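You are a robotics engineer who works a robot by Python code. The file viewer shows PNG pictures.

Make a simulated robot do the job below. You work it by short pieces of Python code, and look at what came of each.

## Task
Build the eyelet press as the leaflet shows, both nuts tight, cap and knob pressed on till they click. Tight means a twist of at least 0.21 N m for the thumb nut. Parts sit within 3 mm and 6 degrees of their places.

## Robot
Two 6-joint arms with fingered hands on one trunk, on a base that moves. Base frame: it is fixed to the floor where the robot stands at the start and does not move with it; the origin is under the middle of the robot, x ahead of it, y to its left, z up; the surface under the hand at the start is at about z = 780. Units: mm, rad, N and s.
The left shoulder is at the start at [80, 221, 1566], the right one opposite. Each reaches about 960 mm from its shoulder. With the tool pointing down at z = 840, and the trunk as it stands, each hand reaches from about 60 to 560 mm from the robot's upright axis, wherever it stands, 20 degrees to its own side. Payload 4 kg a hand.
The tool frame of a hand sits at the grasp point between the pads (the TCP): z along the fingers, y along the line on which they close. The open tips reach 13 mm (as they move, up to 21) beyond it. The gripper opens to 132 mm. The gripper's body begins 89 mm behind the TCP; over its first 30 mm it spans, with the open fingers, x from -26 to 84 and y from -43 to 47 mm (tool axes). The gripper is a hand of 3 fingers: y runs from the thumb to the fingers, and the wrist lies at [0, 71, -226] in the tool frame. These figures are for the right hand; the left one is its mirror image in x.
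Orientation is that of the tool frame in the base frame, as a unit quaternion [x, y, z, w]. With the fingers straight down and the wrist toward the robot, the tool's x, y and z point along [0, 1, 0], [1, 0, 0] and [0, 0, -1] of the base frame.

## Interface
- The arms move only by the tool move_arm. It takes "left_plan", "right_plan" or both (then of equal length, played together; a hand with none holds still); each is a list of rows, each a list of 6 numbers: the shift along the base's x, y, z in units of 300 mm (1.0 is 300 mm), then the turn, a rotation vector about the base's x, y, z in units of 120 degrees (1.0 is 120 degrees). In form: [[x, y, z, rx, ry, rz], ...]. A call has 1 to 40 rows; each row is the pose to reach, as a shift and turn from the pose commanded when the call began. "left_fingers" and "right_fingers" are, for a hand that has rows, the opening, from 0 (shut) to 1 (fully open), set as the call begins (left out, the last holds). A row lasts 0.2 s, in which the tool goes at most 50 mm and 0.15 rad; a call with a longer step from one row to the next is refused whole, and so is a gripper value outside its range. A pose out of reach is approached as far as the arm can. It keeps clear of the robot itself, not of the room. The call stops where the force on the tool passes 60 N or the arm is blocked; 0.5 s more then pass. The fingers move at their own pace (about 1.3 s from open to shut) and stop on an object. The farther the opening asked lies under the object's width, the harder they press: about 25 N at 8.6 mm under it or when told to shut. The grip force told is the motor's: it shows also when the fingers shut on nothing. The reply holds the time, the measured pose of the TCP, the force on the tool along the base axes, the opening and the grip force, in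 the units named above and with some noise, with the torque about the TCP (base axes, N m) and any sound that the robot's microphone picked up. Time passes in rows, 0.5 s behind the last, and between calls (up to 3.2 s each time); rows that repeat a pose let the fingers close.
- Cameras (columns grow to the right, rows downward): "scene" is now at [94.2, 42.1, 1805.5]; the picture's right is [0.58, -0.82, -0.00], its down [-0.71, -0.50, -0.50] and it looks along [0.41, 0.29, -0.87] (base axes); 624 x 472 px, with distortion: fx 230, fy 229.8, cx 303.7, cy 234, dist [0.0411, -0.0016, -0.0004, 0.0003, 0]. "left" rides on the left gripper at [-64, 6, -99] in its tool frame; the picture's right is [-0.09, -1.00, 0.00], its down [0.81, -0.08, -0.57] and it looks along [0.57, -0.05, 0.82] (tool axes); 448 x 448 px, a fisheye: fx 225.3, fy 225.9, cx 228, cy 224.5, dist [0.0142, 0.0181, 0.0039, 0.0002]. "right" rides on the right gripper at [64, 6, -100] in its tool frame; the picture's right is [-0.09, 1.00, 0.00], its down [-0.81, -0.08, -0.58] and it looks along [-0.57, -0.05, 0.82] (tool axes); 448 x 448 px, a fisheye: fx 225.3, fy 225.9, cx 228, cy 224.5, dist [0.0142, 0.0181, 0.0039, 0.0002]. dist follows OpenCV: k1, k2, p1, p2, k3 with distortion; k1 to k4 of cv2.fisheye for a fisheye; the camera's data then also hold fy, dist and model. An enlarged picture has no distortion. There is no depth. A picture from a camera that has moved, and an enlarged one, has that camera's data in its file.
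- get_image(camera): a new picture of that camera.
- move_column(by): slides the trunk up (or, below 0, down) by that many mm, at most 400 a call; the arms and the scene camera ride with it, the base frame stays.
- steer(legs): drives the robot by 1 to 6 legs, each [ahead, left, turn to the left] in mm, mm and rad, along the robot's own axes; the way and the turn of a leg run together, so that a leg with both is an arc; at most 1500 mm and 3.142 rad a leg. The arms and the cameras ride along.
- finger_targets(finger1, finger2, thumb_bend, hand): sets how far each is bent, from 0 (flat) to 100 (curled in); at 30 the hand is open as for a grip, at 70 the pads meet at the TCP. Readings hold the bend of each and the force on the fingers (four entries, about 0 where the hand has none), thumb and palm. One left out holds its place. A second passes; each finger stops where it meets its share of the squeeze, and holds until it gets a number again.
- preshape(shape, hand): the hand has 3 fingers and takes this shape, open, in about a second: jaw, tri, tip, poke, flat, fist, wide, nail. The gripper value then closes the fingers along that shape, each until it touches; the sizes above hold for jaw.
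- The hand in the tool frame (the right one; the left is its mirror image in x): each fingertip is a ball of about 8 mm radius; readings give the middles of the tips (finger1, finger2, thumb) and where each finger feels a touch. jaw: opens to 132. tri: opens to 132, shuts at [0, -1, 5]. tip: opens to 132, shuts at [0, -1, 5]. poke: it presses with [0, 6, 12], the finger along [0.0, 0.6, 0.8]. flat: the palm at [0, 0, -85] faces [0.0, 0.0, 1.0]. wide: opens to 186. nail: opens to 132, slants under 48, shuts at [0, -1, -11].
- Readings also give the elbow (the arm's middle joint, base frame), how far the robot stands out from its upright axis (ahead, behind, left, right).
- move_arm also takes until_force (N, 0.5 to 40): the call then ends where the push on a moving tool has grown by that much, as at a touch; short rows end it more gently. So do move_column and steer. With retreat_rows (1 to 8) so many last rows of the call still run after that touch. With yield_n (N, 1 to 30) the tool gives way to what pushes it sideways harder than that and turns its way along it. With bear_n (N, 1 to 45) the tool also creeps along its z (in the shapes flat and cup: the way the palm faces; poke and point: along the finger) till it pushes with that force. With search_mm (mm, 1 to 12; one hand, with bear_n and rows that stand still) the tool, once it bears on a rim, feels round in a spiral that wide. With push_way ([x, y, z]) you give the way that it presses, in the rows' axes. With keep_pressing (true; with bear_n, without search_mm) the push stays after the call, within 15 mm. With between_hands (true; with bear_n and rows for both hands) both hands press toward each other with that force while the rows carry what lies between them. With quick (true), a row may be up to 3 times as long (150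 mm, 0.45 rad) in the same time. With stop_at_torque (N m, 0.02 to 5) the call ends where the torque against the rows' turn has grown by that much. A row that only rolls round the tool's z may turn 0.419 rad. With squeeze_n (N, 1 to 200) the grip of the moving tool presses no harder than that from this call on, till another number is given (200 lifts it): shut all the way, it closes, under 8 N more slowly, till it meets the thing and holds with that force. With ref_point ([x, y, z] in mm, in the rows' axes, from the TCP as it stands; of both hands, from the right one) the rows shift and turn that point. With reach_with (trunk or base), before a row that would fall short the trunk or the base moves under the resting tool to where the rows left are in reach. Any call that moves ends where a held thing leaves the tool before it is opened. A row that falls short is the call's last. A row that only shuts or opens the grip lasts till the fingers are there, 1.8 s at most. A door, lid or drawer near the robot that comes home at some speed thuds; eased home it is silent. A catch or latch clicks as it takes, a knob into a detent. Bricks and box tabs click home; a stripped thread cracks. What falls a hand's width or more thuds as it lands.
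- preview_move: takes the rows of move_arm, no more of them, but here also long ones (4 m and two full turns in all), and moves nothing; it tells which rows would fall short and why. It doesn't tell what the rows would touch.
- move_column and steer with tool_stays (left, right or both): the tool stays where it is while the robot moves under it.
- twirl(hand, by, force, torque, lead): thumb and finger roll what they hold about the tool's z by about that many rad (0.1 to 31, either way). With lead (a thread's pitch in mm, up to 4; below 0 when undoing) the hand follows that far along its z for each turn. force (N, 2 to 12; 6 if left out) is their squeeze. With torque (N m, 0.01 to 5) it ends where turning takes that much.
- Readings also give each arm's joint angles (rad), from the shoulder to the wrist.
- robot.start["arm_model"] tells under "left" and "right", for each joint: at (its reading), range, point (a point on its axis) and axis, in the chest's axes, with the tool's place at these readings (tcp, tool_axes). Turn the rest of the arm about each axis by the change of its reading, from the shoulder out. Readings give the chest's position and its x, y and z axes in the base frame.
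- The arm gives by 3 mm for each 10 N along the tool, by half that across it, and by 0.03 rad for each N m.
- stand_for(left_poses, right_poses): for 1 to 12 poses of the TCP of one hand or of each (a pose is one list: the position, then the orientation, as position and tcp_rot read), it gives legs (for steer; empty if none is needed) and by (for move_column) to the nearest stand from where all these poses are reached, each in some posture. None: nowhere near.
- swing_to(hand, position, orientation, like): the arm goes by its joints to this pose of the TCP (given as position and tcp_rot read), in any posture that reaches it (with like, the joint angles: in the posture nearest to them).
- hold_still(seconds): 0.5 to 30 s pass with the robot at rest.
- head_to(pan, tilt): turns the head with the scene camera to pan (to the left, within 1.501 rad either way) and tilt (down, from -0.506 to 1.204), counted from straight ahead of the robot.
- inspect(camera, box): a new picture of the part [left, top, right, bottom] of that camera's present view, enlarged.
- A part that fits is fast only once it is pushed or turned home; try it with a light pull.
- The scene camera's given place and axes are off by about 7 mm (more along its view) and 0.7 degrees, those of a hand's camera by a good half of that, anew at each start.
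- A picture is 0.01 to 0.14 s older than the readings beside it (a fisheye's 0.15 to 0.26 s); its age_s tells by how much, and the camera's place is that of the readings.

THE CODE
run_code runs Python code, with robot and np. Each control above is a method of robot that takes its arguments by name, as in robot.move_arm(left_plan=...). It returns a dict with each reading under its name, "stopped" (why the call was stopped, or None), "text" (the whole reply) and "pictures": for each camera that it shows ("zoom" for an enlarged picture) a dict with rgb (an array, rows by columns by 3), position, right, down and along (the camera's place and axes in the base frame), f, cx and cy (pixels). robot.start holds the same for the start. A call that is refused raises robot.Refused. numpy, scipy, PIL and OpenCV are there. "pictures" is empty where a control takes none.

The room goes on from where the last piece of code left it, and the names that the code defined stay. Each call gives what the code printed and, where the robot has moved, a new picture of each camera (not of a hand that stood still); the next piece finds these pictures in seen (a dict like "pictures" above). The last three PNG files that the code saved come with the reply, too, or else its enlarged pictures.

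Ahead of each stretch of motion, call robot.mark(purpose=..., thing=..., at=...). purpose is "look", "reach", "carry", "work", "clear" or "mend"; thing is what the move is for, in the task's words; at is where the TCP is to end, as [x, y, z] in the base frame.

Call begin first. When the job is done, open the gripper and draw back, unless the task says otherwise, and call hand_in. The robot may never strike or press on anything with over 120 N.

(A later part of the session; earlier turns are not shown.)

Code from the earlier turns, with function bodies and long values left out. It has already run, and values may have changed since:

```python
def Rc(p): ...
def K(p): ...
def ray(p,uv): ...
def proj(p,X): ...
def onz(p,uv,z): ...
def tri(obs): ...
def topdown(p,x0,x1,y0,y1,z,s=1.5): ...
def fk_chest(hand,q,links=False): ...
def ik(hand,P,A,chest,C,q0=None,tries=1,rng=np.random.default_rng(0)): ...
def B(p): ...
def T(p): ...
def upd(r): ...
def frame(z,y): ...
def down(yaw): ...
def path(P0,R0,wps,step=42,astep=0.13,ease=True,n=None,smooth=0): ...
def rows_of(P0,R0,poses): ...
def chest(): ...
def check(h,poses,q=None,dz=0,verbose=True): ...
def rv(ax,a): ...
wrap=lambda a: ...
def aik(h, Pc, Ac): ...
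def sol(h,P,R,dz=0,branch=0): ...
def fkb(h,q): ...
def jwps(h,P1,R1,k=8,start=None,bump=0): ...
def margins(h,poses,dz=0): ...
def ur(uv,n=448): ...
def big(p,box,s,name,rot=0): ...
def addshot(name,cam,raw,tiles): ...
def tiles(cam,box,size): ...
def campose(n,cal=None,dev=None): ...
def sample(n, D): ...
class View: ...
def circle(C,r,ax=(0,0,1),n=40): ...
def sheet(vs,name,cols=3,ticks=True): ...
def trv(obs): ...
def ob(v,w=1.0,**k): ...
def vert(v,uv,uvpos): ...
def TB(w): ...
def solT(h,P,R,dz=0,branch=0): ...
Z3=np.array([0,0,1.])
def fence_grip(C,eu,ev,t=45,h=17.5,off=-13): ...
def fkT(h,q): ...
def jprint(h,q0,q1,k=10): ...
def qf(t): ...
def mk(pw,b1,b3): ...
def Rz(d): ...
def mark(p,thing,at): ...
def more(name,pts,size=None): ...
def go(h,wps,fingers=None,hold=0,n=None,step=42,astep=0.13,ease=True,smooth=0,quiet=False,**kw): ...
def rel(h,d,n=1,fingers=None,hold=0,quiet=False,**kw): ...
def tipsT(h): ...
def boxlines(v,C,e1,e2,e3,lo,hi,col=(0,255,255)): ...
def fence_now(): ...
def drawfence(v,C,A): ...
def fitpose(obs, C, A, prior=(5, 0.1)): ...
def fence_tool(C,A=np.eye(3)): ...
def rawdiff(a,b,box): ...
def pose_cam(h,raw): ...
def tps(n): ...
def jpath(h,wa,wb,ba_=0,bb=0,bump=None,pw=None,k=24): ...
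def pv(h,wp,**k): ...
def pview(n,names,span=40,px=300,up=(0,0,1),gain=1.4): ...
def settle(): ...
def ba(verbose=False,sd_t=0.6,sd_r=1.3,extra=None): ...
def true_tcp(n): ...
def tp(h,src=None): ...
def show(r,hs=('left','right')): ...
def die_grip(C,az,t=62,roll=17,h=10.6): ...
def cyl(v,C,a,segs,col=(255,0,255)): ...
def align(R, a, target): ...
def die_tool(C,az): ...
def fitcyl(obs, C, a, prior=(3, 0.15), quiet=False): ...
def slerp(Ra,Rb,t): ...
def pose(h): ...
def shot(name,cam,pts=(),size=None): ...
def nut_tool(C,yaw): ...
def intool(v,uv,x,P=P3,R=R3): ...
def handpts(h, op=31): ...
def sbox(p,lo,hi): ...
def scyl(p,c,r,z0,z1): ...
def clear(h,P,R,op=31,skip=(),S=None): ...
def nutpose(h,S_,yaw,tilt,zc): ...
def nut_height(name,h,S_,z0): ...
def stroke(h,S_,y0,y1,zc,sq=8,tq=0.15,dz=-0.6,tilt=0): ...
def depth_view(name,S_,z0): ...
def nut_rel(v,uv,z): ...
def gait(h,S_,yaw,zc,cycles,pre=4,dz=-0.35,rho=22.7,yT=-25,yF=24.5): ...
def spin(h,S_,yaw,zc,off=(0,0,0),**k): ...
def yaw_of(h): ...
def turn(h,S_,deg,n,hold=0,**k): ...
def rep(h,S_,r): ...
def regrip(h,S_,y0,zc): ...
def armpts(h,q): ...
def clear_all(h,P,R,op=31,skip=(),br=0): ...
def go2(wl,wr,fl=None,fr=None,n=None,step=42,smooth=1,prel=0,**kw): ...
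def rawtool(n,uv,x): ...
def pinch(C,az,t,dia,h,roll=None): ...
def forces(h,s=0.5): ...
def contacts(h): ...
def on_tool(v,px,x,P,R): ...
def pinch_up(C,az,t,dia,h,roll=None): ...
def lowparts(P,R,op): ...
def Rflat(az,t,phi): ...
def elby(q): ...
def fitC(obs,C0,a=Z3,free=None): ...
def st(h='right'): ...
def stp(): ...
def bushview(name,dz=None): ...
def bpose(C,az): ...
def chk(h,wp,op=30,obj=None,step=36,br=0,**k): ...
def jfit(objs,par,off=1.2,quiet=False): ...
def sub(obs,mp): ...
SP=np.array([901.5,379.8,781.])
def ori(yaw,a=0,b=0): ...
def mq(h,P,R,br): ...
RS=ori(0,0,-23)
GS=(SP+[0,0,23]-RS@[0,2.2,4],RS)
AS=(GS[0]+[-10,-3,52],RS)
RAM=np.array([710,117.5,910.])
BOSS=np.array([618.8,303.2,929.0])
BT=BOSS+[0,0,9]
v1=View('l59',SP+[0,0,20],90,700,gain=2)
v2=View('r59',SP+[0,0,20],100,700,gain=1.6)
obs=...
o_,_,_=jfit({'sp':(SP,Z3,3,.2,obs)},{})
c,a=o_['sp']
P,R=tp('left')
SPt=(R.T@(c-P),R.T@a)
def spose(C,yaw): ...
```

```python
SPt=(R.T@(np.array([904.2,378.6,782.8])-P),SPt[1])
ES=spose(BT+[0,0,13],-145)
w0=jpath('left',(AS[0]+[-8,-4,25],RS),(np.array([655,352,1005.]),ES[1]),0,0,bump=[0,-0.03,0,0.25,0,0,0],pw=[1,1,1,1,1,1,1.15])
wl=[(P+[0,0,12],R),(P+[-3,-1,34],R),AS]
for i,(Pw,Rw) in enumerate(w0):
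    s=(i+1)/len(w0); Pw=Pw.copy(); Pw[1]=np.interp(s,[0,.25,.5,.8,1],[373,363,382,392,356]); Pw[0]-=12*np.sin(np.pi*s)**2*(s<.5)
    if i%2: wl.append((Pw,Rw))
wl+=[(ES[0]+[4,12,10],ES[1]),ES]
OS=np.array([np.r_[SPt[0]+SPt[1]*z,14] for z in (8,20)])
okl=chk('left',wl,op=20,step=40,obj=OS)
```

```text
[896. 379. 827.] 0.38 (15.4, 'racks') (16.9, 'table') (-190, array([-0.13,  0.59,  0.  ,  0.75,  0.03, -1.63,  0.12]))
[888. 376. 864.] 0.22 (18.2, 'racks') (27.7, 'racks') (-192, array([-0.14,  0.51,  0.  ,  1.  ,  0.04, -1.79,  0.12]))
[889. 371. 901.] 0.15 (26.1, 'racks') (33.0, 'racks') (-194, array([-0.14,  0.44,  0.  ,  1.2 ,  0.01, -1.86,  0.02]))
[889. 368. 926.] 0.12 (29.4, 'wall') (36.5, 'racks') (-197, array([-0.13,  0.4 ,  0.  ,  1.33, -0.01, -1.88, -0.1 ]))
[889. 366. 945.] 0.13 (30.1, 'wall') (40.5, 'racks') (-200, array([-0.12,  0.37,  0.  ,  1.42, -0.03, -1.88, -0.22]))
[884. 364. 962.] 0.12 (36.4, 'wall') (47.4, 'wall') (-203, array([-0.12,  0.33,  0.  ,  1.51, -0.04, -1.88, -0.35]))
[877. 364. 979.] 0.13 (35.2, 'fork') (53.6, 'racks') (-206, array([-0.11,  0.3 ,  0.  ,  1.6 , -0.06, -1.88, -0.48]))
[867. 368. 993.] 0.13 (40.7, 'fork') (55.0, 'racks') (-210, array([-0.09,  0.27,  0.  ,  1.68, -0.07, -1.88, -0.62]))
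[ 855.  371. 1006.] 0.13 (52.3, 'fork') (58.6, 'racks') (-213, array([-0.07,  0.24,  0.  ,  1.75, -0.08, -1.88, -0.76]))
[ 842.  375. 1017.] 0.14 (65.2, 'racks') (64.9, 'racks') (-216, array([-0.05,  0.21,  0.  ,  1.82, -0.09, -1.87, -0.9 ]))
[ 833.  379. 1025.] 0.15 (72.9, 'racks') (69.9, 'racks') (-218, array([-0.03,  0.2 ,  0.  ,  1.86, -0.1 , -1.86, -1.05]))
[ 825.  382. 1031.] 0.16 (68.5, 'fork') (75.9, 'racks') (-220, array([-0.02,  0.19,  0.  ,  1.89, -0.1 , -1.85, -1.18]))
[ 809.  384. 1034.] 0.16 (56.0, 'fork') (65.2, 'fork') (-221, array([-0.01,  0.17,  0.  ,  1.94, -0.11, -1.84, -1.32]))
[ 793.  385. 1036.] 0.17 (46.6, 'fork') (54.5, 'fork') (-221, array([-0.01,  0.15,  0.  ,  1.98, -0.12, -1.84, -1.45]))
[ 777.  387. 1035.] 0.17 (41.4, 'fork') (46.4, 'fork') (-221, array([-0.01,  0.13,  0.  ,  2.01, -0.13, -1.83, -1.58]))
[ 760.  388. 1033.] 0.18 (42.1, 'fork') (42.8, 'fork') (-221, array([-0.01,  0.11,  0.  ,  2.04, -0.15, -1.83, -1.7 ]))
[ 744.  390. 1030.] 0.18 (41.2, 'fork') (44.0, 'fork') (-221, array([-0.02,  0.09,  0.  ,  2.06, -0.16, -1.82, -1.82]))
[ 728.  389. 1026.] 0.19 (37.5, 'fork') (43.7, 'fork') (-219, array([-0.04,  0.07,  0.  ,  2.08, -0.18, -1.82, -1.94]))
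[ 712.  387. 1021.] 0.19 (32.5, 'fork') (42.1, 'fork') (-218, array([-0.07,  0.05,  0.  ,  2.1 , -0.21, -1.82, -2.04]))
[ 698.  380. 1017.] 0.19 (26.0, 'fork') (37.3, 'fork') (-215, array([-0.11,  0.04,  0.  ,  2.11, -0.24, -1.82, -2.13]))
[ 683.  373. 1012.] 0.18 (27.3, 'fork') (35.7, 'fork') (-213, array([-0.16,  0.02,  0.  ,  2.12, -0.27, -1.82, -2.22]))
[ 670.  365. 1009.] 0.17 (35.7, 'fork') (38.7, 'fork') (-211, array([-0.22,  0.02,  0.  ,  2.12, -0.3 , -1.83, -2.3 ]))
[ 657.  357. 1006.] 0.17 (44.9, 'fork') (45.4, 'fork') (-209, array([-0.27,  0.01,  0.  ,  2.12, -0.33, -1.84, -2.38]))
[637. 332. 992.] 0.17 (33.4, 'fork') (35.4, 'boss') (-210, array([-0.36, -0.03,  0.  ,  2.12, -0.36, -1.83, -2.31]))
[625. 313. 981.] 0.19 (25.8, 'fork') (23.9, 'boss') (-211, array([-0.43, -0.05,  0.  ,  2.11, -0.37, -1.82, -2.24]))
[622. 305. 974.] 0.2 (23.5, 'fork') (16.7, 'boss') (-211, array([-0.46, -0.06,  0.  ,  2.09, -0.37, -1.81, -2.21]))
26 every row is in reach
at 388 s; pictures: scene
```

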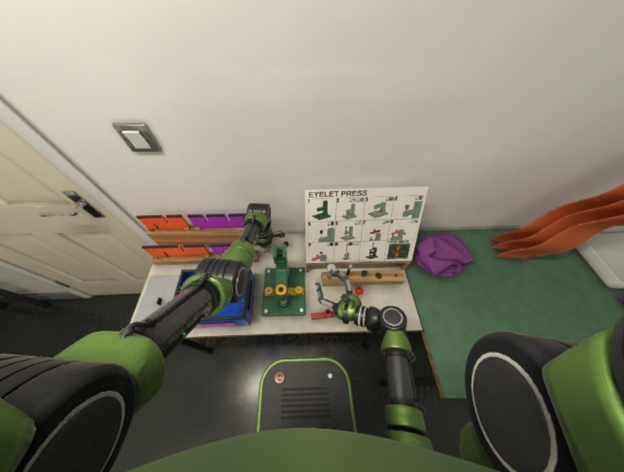

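```python
mark('carry','blue spring',ES[0]-[0,0,13])
r=go('left',wl,step=40,smooth=1,hold=1); settle(); st('left')
P,R=tp('left'); c=P+R@SPt[0]; a=R@SPt[1]
shot('l60','left',[c+a*20,BT]); shot('r60','right',[c+a*14,BT])
v1=View('l60',c+a*5,100,800,gain=1.5); v2=View('r60',c+a*5,100,800,gain=1.3)
for v in (v1,v2): cyl(v,c,a,[(1,12),(33,12)]); cyl(v,BOSS,Z3,[(9,19),(9,9.3)],(0,255,255))
sheet([v1,v2],'a.png',2)
```

```text
t 394.4 stopped None
left T [622.43 305.54 975.08] (read [622.33 305.87 975.5 ] ) y [-0.79 -0.55  0.28] z [-0.23 -0.16 -0.96] F [-0.1  -0.28 -1.  ] M [ 0.    0.   -0.02] open 18.6 grip 7.0 ff [3.2, 3.6, 0.0, 0.0, 5.9, 0.0] touch [[-7.9, 10.8, 4.3], [7.5, 11.5, 2.8], [0.6, -10.6, 4.4]] q [-0.46 -0.06  0.    2.11 -0.37 -1.82 -2.21]
F [-0.01 -0.65 -0.45] ff [3.0, 3.1, 0.0, 0.0, 5.2, 0.0] grip 7.1 open 18.4 TCP [622.54 305.54 975.14] tips [[-12.0, 14.8, 4.4], [12.7, 16.1, 4.0], [0.3, -17.2, 3.7]]
  tipsT [[603.0, 306.5, 975.0], [616.2, 285.6, 975.8], [635.4, 314.2, 966.8]]
  contact [608.2  305.15 974.43] n [ 0.96 -0.25 -0.11]
  contact [618.15 292.09 975.29] n [ 0.28  0.96 -0.07]
  contact [629.35 309.93 967.5 ] n [-0.82 -0.57  0.09]
at 395 s; pictures: scene, left, a.png
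```

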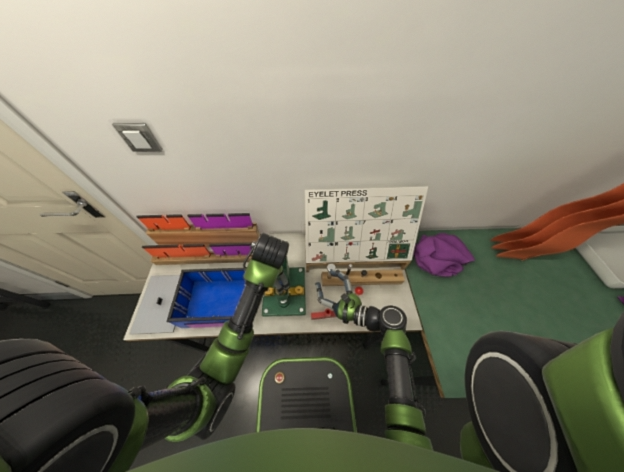

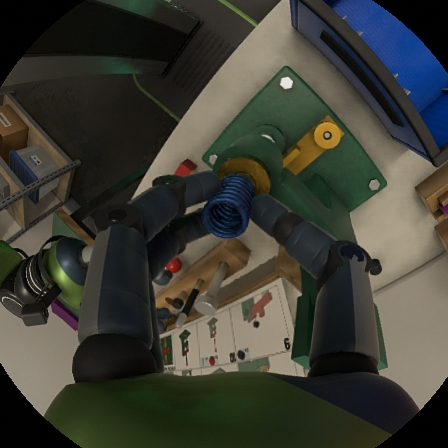

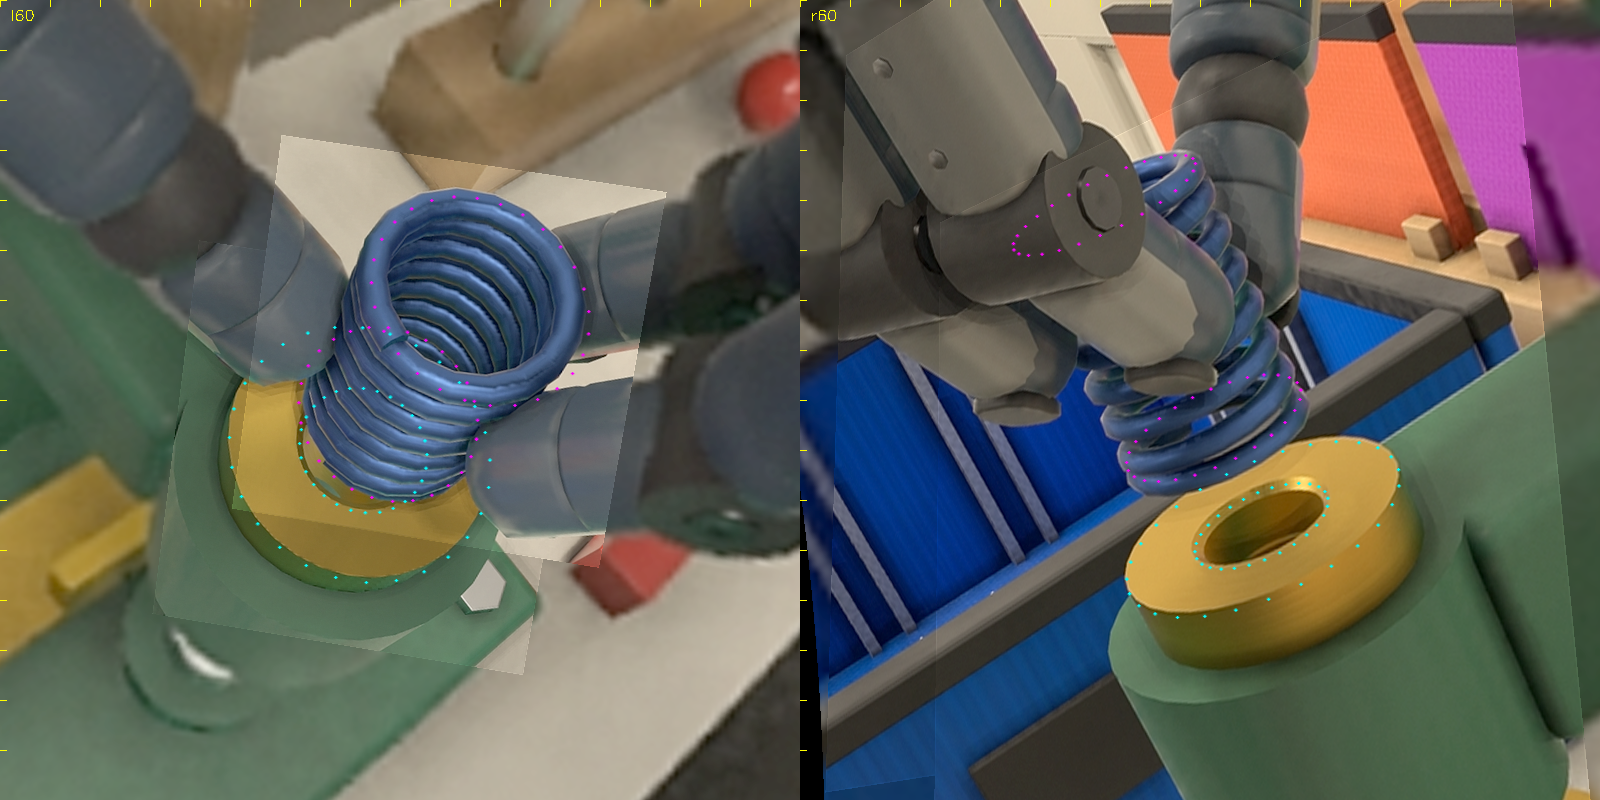

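```python
oS=[('c',v1,(32.5,12),p,.3) for p in [(455,188),(584,305),(400,205),(540,222),(360,270),(548,383)]]+[('c',v1,(1.5,12),p,.3) for p in [(304,405),(400,497),(345,478),(450,483)]]+[('s',v1,12,(330,330),.3)]
oS+=[('c',v2,(1.5,12),p,.3) for p in [(370,496),(440,478),(490,440)]]+[('s',v2,12,p,.3) for p in [(317,458),(286,385),(508,402),(462,292),(414,185)]]+[('c',v2,(32.5,12),(375,151),.4)]
oB=[('c',v1,(9,19),p,.3) for p in [(229,440),(262,535),(360,577),(450,548),(240,390)]]+[('c',v1,(9,9.3),p,.3) for p in [(299,445),(370,510),(320,487)]]
oB+=[('c',v2,(9,19),p,.3) for p in [(326,578),(380,612),(480,583),(570,520),(601,470),(550,436),(400,492)]]+[('c',v2,(9,9.3),p,.3) for p in [(394,548),(528,495),(470,556),(495,477)]]
o_,_,_=jfit({'sp':(c,a,3,.2,oS),'bush':(BOSS,Z3,2,.003,oB)},{})
print('spring bottom - bush top',o_['sp'][0]-o_['bush'][0]-[0,0,9])
```

```text
sp [618.81 303.35 952.01] axis [ 2.28  0.91 57.25]
bush [619.25 303.91 931.86] axis [-0.02  0.08 57.3 ]
{} {'l60': array([0., 0., 0.]), 'r60': array([-0.54, -1.7 , -1.77])} res [ 1.5  0.   0.6  0.8  1.8  0.7  0.1  0.   0.4 -0.6 -0.3  1.3  2.1 -0.   1.5  0.3  0.1  0.2 -0.9  7.7 -1.3  2.8 -0.  -1.1 -2.4 -0.3  1.6  0.2 -0.4 -0.4 -2.3 -2.4  0.8  0.3 -2.8 -0.2  0.2  1.6  0.5]
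spring bottom - bush top [-0.44 -0.56 11.15]
at 395 s; pictures: none, as the robot has not moved
```

```python
c,a=o_['sp']; P,R=tp('left'); am=(a*0.8+Z3*0.2); am/=np.linalg.norm(am)
Rn=align(R,R.T@am,Z3); Pn=c+[0.4,0.5,-7]-Rn@(R.T@(c-P))
r=go('left',[(Pn,Rn)],n=3,quiet=True)
r=rel('left',[0,0,-8],n=6,until_force=1.5); st('left')
shot('r61','right',[BT+[0,0,14]]); shot('l61','left',[BT+[0,0,14]])
v1=View('l61',BT+[0,0,10],90,800,gain=1.5); v2=View('r61',BT+[0,0,10],90,800,gain=1.3)
sheet([v1,v2],'a.png',2)
```

```text
t 397.8 stopped stopped in row 6 (left hand): the force on the tool changed by as much as was asked; the commanded pose now lies on the row's line, as far along as the tool got
left T [621.29 304.85 963.83] (read [621.52 304.78 964.4 ] ) y [-0.79 -0.55  0.25] z [-0.2  -0.14 -0.97] F [ 0.09 -0.03  0.5 ] M [ 0.    0.03 -0.01] open 18.5 grip 7.2 ff [3.1, 3.2, 0.0, 0.0, 5.2, 0.0] touch [[-8.6, 11.2, 3.6], [8.5, 12.0, 4.2], [0.1, -10.0, 5.4]] q [-0.48 -0.08  0.    2.1  -0.4  -1.77 -2.18]
F [-0.01 -0.65 -0.45] ff [3.1, 3.2, 0.0, 0.0, 5.2, 0.0] grip 7.2 open 18.5 TCP [621.29 304.85 963.83] tips [[-12.0, 14.8, 4.4], [11.8, 16.1, 5.2], [0.0, -16.7, 3.1]]
  tipsT [[601.8, 305.9, 963.2], [614.2, 285.5, 962.8], [633.9, 313.7, 956.7]]
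  contact [606.74 305.18 963.09] n [ 0.99 -0.13 -0.02]
  contact [615.78 290.63 962.76] n [ 0.29  0.96 -0.01]
  contact [628.2  309.53 956.11] n [-0.81 -0.58 -0.08]
at 398 s; pictures: scene, left, a.png
```

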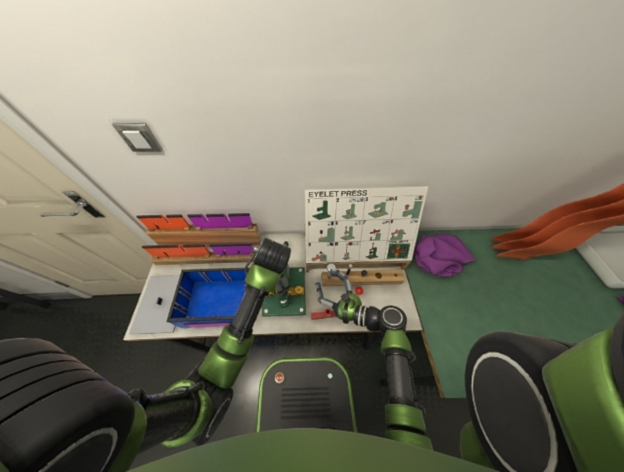

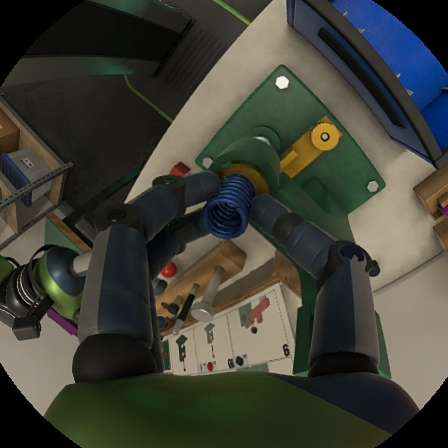

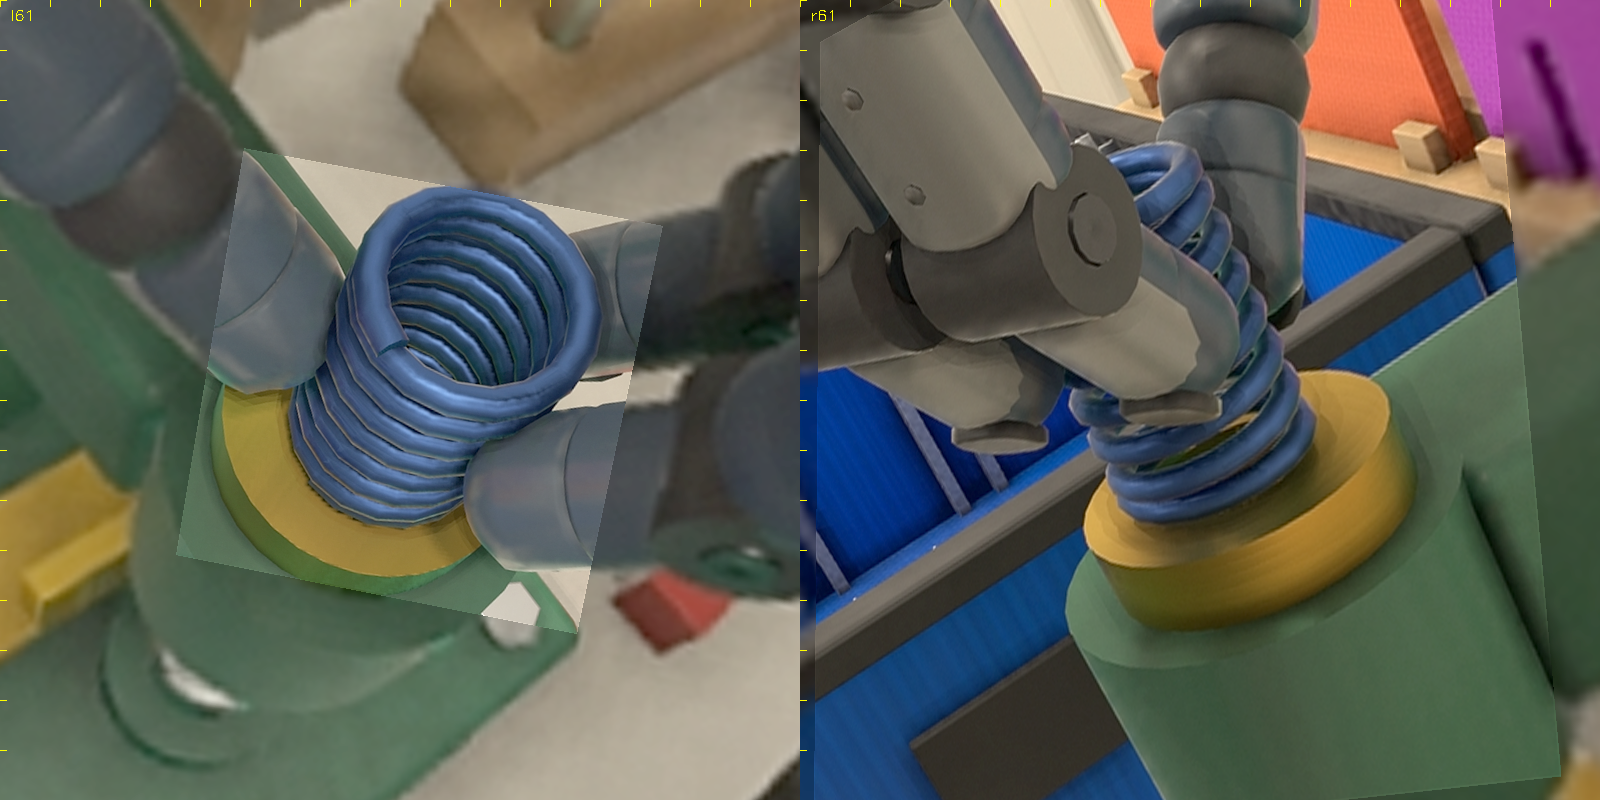

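```python
oS=[('c',v1,(32.5,12),p,.3) for p in [(455,186),(600,320),(385,212),(545,218),(352,280),(560,402)]]+[('c',v1,(1.5,12),p,.3) for p in [(290,420),(400,527),(335,503),(450,513)]]+[('s',v1,12,(322,345),.3)]
oS+=[('c',v2,(1.5,12),p,.3) for p in [(365,523),(440,506),(498,465)]]+[('s',v2,12,p,.3) for p in [(306,482),(270,405),(515,420),(466,302),(413,182)]]
oB=[('c',v1,(9,19),p,.3) for p in [(223,420),(262,518),(385,577),(465,558),(315,558)]]
oB+=[('c',v2,(9,19),p,.3) for p in [(284,530),(345,568),(450,537),(555,465),(590,405),(540,371)]]
o_,_,_=jfit({'sp':(BT,Z3,3,.2,oS),'bush':(BOSS,Z3,2,.003,oB)},{})
print('spring bottom - bush top',o_['sp'][0]-o_['bush'][0]-[0,0,9])
```

```text
sp [617.22 303.23 941.29] axis [ 2.31  0.52 57.25]
bush [619.09 303.3  932.78] axis [-0.    0.05 57.3 ]
{} {'l61': array([0., 0., 0.]), 'r61': array([-0.21, -0.84, -2.29])} res [ 1.   0.3  0.4  0.7  1.6  2.   0.7  0.5  0.2 -0.3 -1.6 -0.5  0.8  0.2  0.8  0.6  0.5  0.7 -0.1 -1.2  0.5 -0.  -0.6  0.2 -0.7  0.9 -1.3 -1.7  0.4 -1. ]
spring bottom - bush top [-1.86 -0.07 -0.5 ]
at 398 s; pictures: none, as the robot has not moved
```

```python
r=rel('left',[2.0,0.1,0.2],n=2,hold=3,quiet=True); st('left')
shot('r62','right',[BT+[0,0,14]]); shot('l62','left',[BT+[0,0,14]])
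v1=View('l62',BT+[0,0,10],90,800,gain=1.5); v2=View('r62',BT+[0,0,10],90,800,gain=1.3)
sheet([v1,v2],'a.png',2)
```

```text
F [-0.12  0.07 -0.42] ff [3.1, 3.3, 0.0, 0.0, 5.3, 0.0] grip 6.5 open 18.5 TCP [622.85 305.57 963.87] tips [[-12.0, 14.8, 4.4], [11.8, 16.1, 5.2], [0.0, -16.7, 3.1]]
  tipsT [[603.3, 306.5, 963.3], [615.8, 286.2, 962.9], [635.5, 314.4, 956.7]]
  contact [608.62 305.25 962.76] n [ 0.97 -0.24 -0.09]
  contact [616.49 291.6  963.87] n [0.13 0.97 0.18]
  contact [629.76 310.76 956.49] n [-0.84 -0.54 -0.03]
at 399 s; pictures: scene, a.png
```

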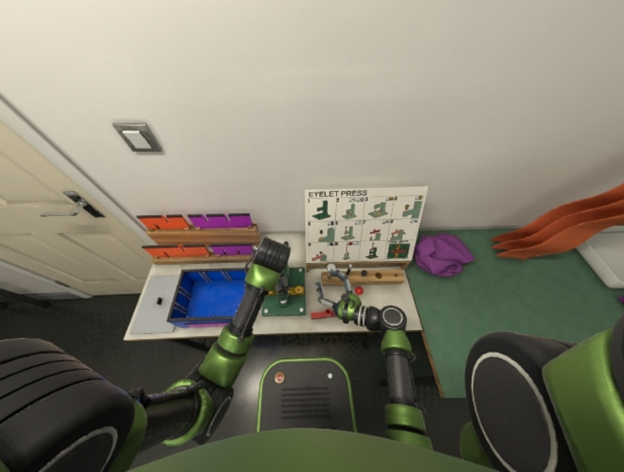

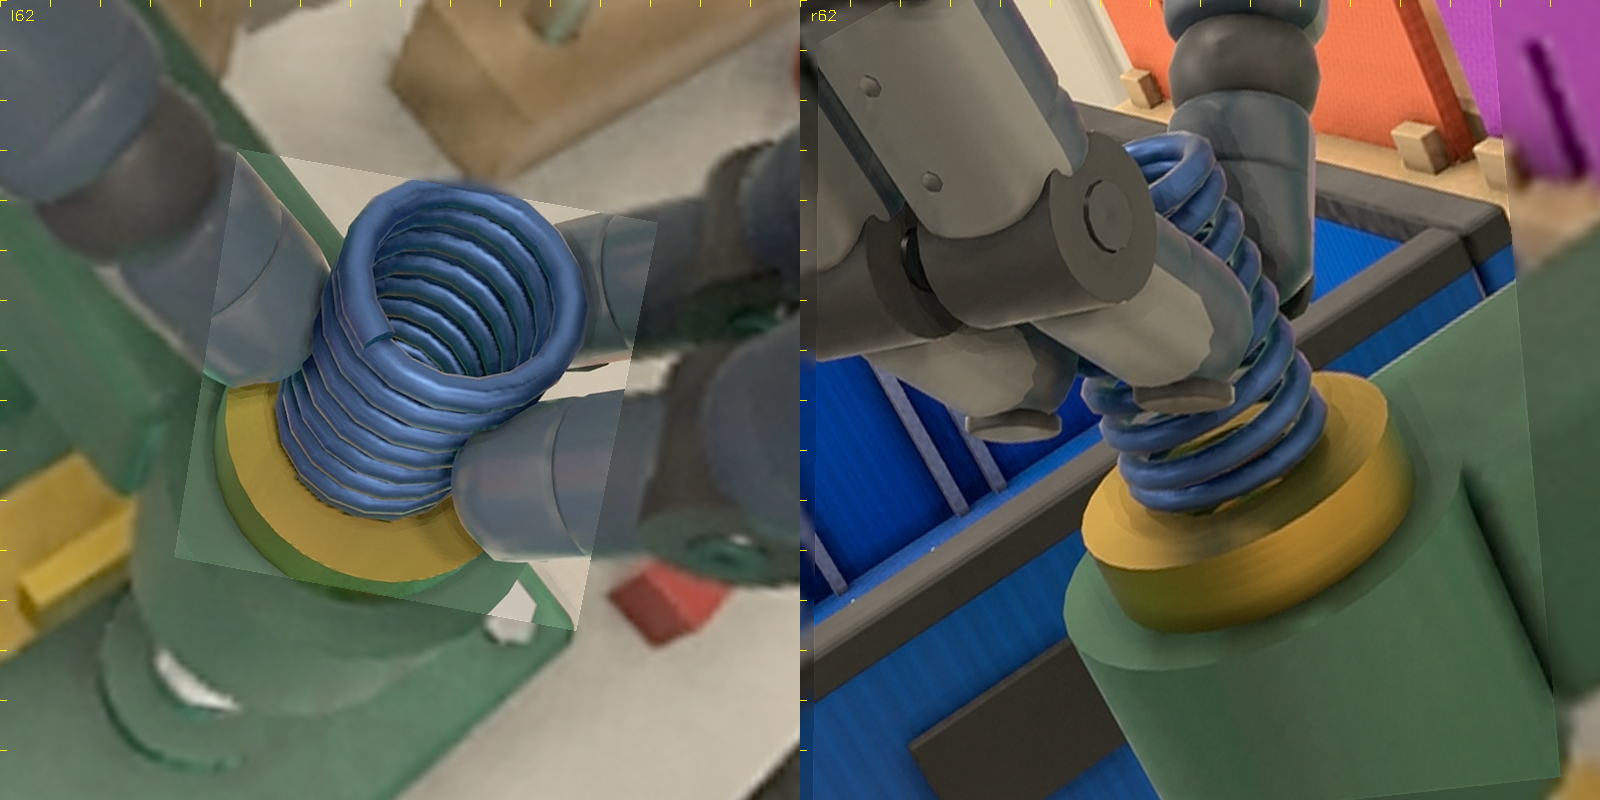

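```python
P,R=tp('left'); mark('clear','blue spring',P)
r=rel('left',[0,0,-0.4],n=1,hold=2,fingers=34/132,quiet=True); st('left')
P,R=tp('left'); WL=(np.array([622,408,985.]),down(-168))
wl=[(P+[0,0,18],R),(P+[-3,4,36],R),(np.array([618,355,1002.]),slerp(R,WL[1],.5)),WL]
GR=pinch_up(RAM,4,78,32,-6,14.5); AR=(GR[0]+[-26,-2,6],GR[1])
wr=[(np.array([660,128,935.]),slerp(tp('right')[1],AR[1],.6)),AR]
chk('left',wl,op=34); chk('right',wr,op=42)
mark('reach','ram',AR[0])
r=go2(wl,wr,fr=42/132,n=10); settle()
```

```text
F [ 0.24  0.4  -0.15] ff [0.1, 0.1, 0.0, 0.0, 0.0, 0.1] grip 0.0 open 35.3 TCP [622.71 305.46 963.47] tips [[-11.7, 25.2, 5.0], [12.4, 25.0, 5.3], [-0.4, -26.1, 3.6]]
  tipsT [[595.0, 300.3, 964.8], [608.9, 280.7, 964.6], [642.5, 319.7, 953.5]]
  contact [608.48 305.13 962.35] n [ 0.93  0.33 -0.17]
  contact [616.35 291.48 963.47] n [ 0.56  0.82 -0.08]
  contact [629.63 310.64 956.1 ] n [-0.81 -0.57  0.16]
[623. 305. 980.] 0.2 (22.2, 'fork') None (-211, array([-0.47, -0.06,  0.  ,  2.11, -0.4 , -1.81, -2.21]))
[ 619.  317. 1000.] 0.17 (30.7, 'fork') None (-213, array([-0.45, -0.07,  0.  ,  2.18, -0.41, -1.84, -2.27]))
[ 619.  338. 1001.] 0.26 (42.5, 'fork') None (-222, array([-0.42, -0.12,  0.  ,  2.24, -0.41, -1.75, -2.38]))
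[ 618.  360. 1000.] 0.28 (56.1, 'fork') None (-230, array([-0.38, -0.18,  0.  ,  2.28, -0.39, -1.65, -2.49]))
[620. 385. 993.] 0.26 (65.0, 'boss') None (-237, array([-0.31, -0.25,  0.  ,  2.31, -0.34, -1.51, -2.61]))
[621. 401. 987.] 0.25 (71.2, 'boss') None (-239, array([-0.26, -0.29,  0.  ,  2.32, -0.31, -1.42, -2.69]))
[622. 408. 985.] 0.25 (75.3, 'boss') None (-239, array([-0.24, -0.31,  0.  ,  2.32, -0.28, -1.37, -2.74]))
7 every row is in reach
[645. 142. 954.] 0.63 (39.8, 'ram') None (-197, array([ 0.17, -0.53,  0.  ,  1.87,  1.32, -1.29, -0.23]))
[652. 136. 945.] 0.61 (31.1, 'ram') None (-205, array([ 0.11, -0.54,  0.  ,  1.86,  1.35, -1.14, -0.22]))
[659. 129. 936.] 0.6 (24.2, 'ram') None (-217, array([ 0.03, -0.55,  0.  ,  1.84,  1.38, -0.96, -0.2 ]))
[670. 123. 926.] 0.61 (16.5, 'ram') None (-231, array([-0.06, -0.54,  0.  ,  1.81,  1.42, -0.78, -0.17]))
[677. 119. 920.] 0.62 (13.9, 'ram') None (-240, array([-0.12, -0.53,  0.  ,  1.79,  1.45, -0.66, -0.16]))
[681. 117. 917.] 0.63 (13.7, 'ram') None (-244, array([-0.15, -0.53,  0.  ,  1.78,  1.46, -0.6 , -0.15]))
6 every row is in reach
10 every row is in reach
t 402.9 stopped None
left T [622.32 408.55 985.41] (read [622.68 408.53 985.9 ] ) y [-0.98 -0.21 -0.  ] z [ 0. -0. -1.] F [-0.24  0.83 -0.2 ] M [ 0.    0.01 -0.02] open 35.3 grip 0.0 ff [0.1, 0.1, 0.0, 0.0, 0.1, 0.0] touch None q [-0.24 -0.32  0.    2.33 -0.28 -1.37 -2.74]
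right T [681.92 117.21 917.35] (read [681.95 117.29 916.6 ] ) y [ 0.12 -0.96  0.25] z [ 0.98  0.07 -0.2 ] F [-0.23 -0.66  0.6 ] M [-0.05 -0.02 -0.01] open 42.4 grip 0.1 ff [0.0, 0.1, 0.1, 0.0, 0.0, 0.0] touch None q [-0.16 -0.53  0.    1.78  1.47 -0.59 -0.16]
at 403 s; pictures: scene, right, left
```

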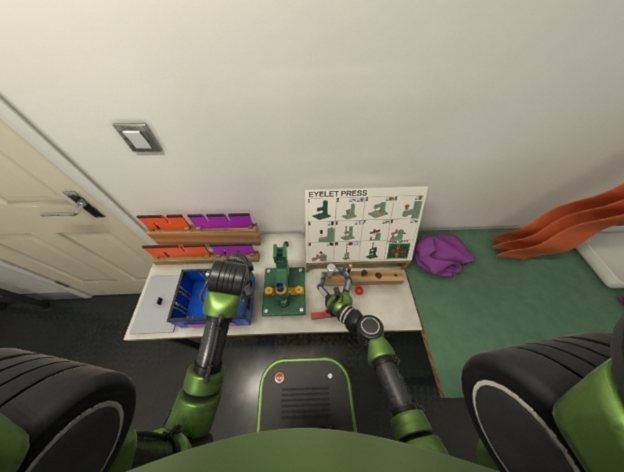

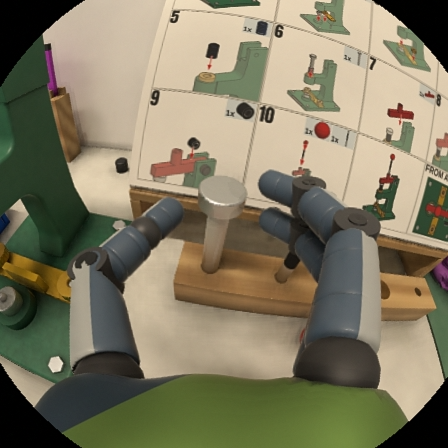

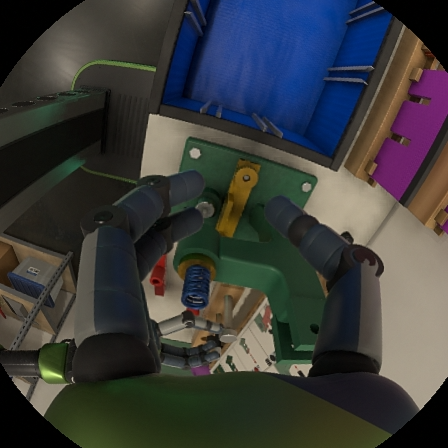

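```python
shot('r63','right',[RAM+[0,0,-6],RAM+[0,0,-80]]); shot('s63','scene',[RAM,BT+[0,0,20]]); shot('l63','left',[BT+[0,0,15],RAM+[0,0,-10]])
v1=View('r63',RAM+[0,0,-30],130,600); v2=View('s63',RAM+[0,0,-30],130,600); v3=View('l63',RAM+[0,0,-30],130,600,gain=1.4)
for v in (v1,v2,v3): cyl(v,RAM,Z3,[(0,16),(-12,16),(-90,7.5)])
v4=View('l63',BT+[0,0,15],80,600,gain=1.5); v5=View('s63',BT+[0,0,15],80,600,gain=1.2)
for v in (v4,v5): cyl(v,BT,Z3,[(0,19),(1.5,12),(32.5,12)])
sheet([v1,v2,v3,v4,v5],'a.png',3)
```

```text
at 403 s; pictures: a.png
```

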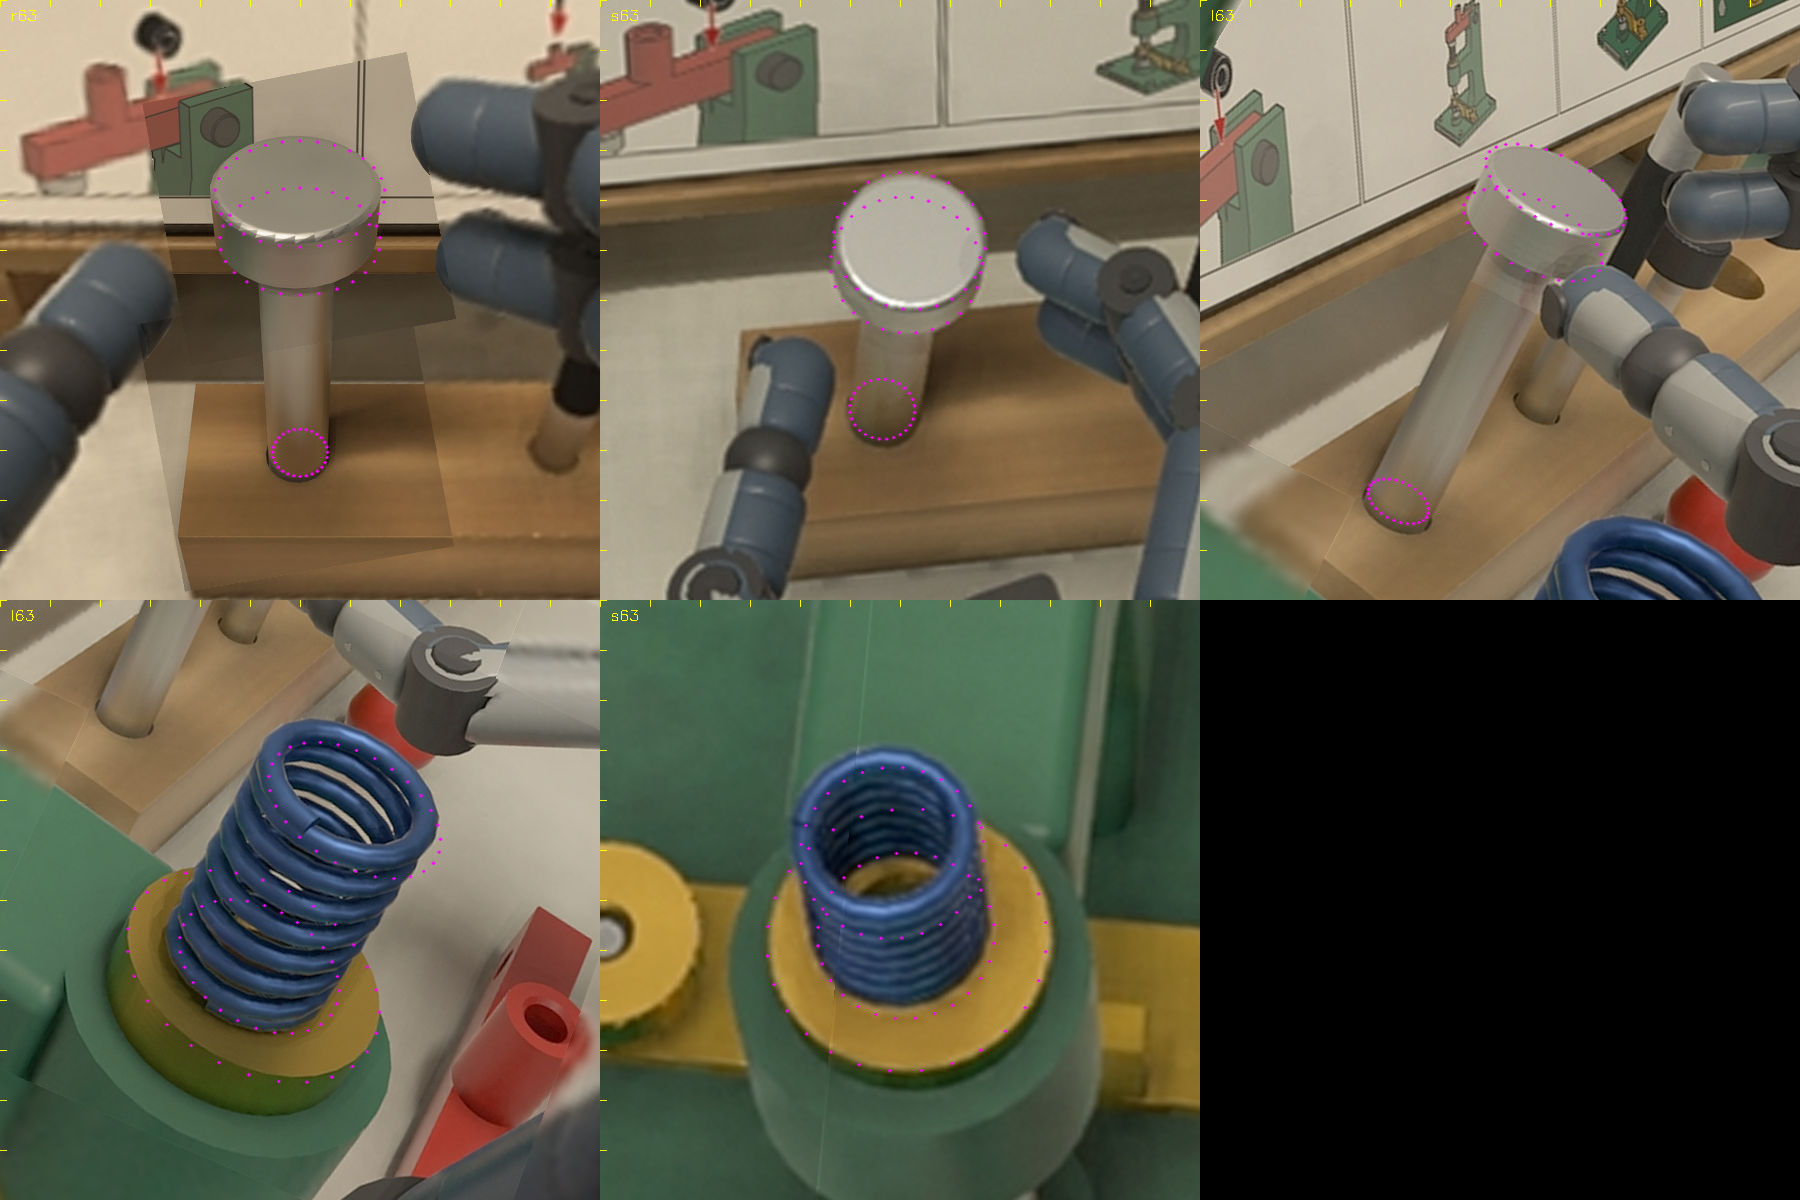

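```python
oR=[('c',v1,(-1,'Rh'),p,.3) for p in [(211,190),(382,187),(297,136),(297,243)]]+[('c',v1,('-H','Rh'),p,.3) for p in [(297,289),(240,275),(355,273)]]+[('s',v1,'Rs',p,.3) for p in [(260,300),(333,300),(266,440),(329,440)]]
oR+=[('c',v2,(-1,'Rh'),p,.4) for p in [(310,173),(387,243),(236,238)]]+[('c',v2,('-H','Rh'),(305,333),.4)]+[('s',v2,'Rs',p,.4) for p in [(257,340),(330,345),(321,410)]]
oR+=[('c',v3,(-1,'Rh'),p,.4) for p in [(325,146),(426,215),(385,170)]]+[('c',v3,('-H','Rh'),p,.4) for p in [(266,208),(310,258)]]+[('s',v3,'Rs',p,.4) for p in [(270,280),(168,485),(235,505),(335,312)]]
o_,pr_,_=jfit({'ram':(RAM,Z3,3,.03,oR)},{'Rh':(16,1),'H':(12,2),'Rs':(7.8,1)})
RAMc=o_['ram'][0]
oS=[('c',v4,('Hs',12),p,.3) for p in [(315,119),(438,215),(390,145),(262,145)]]+[('c',v4,(1.5,12),p,.3) for p in [(275,431),(205,405),(167,340)]]+[('s',v4,12,p,.3) for p in [(215,235),(385,320)]]
oS+=[('c',v5,('Hs',12),p,.3) for p in [(288,146),(194,232),(378,222)]]+[('c',v5,(1.5,12),p,.3) for p in [(300,405),(390,330),(215,340)]]
oB=[('c',v4,(9,19),p,.3) for p in [(125,330),(190,430),(300,476),(379,420),(160,276)]]+[('c',v5,(9,19),p,.3) for p in [(171,335),(310,471),(453,335),(210,430),(410,430)]]
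o_,pr_,_=jfit({'sp':(BT,Z3,3,.01,oS),'bush':(BOSS,Z3,2,.003,oB)},{'Hs':(34,3)})
print('spring bottom - bush top',o_['sp'][0]-o_['bush'][0]-[0,0,9])
```

```text
ram [709.36 118.06 912.32] axis [-0.08 -0.03 57.3 ]
{'Rh': 15.95, 'H': 12.26, 'Rs': 8.03} {'r63': array([0., 0., 0.]), 's63': array([-0.35, -0.76, -0.03]), 'l63': array([ 0.09,  0.14, -1.09])} res [-0.1  0.1  0.5 -0.3 -0.1  0.6  0.2 -0.4 -0.8  0.9  1.3  0.1  0.1 -0.3  0.2  0.6 -0.5  1.2 -0.3  0.  -0.8 -0.2 -0.5 -0.4 -0.1 -0.3 -0.6]
sp [620.37 304.5  938.4 ] axis [ 0.25  0.13 57.3 ]
bush [619.09 303.01 929.97] axis [-0.01 -0.02 57.3 ]
{'Hs': 35.67} {'l63': array([0., 0., 0.]), 's63': array([-0.26, -0.68,  0.01])} res [-0.3 -0.1  0.6  1.1  0.8  0.1 -0.5  0.3  2.4 -0.   0.   0.2 -1.2  0.  -0.2  1.4 -2.5  0.2 -0.2  0.1  0.6  0.9  0.4  0.2  0.1]
spring bottom - bush top [ 1.28  1.49 -0.58]
at 403 s; pictures: none, as the robot has not moved
```

```python
GR=pinch_up(RAMc,4,78,32,-6.5,15.5); pdir=np.array([-np.sin(np.radians(4)),np.cos(np.radians(4)),0]); fdir=np.array([pdir[1],-pdir[0],0])
mark('reach','ram',GR[0])
r=go('right',[GR],n=4,hold=2,quiet=True); print(tp('right')[0]-GR[0],tipsT('right'))
r=rel('right',pdir*3,n=4,hold=3,fingers=0,squeeze_n=30,quiet=True); stp()
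```

```text
[-0.19  0.01  0.  ] [[716.63  95.34 930.45]
 [712.67  89.32 908.07]
 [705.68 148.25 903.95]]
F [-0.11 -0.04 -0.01] ff [0.0, 15.6, 0.0, 0.0, 18.2, 0.0] grip 25.1 open 18.2 TCP [706.61 119.68 911.4 ] tips [[12.2, -8.7, -1.7], [-11.8, 26.8, 5.4], [0.7, -14.7, 1.9]]
  tipsT [[706.2, 131.3, 921.0], [713.1, 91.1, 906.0], [706.7, 134.1, 907.9]]
  contact [711.74  97.05 906.66] n [-0.22  0.97  0.1 ]
  contact [707.81 129.7  908.09] n [ 0.24 -0.97  0.05]
p -0.03 f -0.11 z -0.010000000000000002
at 408 s; pictures: scene, right
```

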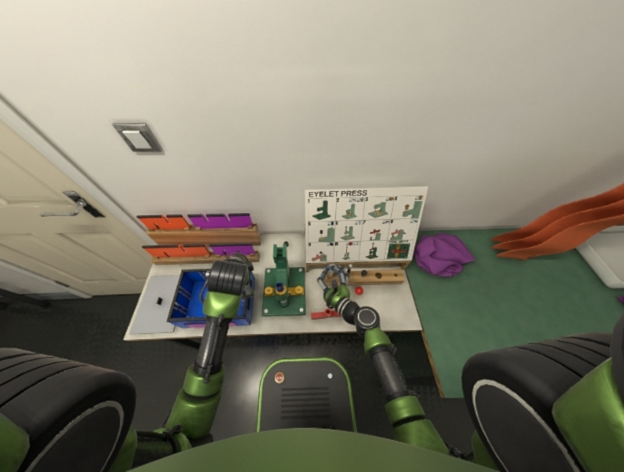

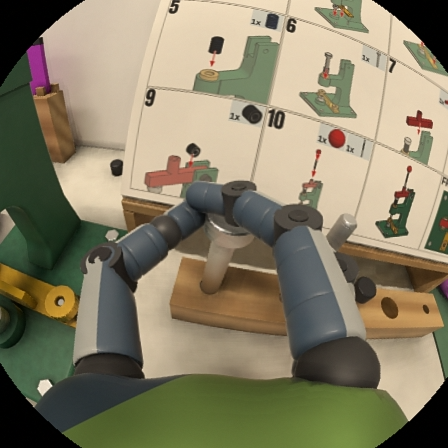

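```python
P,R=tp('right'); mark('carry','ram',P+[0,4,60])
rows=[list(np.r_[B(np.array(d,float))/300,0,0,0]) for d in [(0,2,1),(0,3.5,4),(0,4,10),(0,4,18),(0,4,27),(0,4,36),(0,4,45),(0,4,52),(0,4,56)]]
r=upd(robot.move_arm(right_plan=rows+rows[-1:]*3,yield_n=1.5)); print(r['stopped']); stp()
P,R=tp('right'); cs=contacts('right'); H=(cs[0][0]+cs[1][0])/2+[0,0,5]
shot('r64','right',[H+[0,0,-20],H+[0,0,-105]]); shot('l64','left',[H+[0,0,-20],H+[0,0,-100]]); shot('s64','scene',[H+[0,0,-60]])
v1=View('r64',H+[0,0,-55],150,600); v2=View('l64',H+[0,0,-60],170,600,gain=1.4); v3=View('s64',H+[0,0,-60],150,600)
for v in (v1,v2,v3): cyl(v,H,Z3,[(0,16),(-12,16),(-110,8)])
sheet([v1,v2,v3],'a.png',3)
```

```text
None
F [ 0.14 -0.1  -2.16] ff [0.0, 15.4, 0.0, 0.0, 18.8, 0.0] grip 24.7 open 18.6 TCP [705.82 123.86 967.32] tips [[12.2, -8.7, -1.7], [-11.8, 26.8, 5.4], [0.1, -15.1, 0.7]]
  tipsT [[705.3, 135.5, 976.9], [712.3, 95.3, 962.0], [704.6, 138.4, 963.4]]
  contact [711.01 100.74 963.05] n [-0.23  0.96  0.19]
  contact [706.19 132.67 964.96] n [ 0.26 -0.93  0.26]
p -0.11 f 0.14 z -2.1600000000000006
  contact [711.01 100.74 963.05] n [-0.23  0.96  0.19]
  contact [706.19 132.67 964.96] n [ 0.26 -0.93  0.26]
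at 411 s; pictures: scene, right, a.png
```

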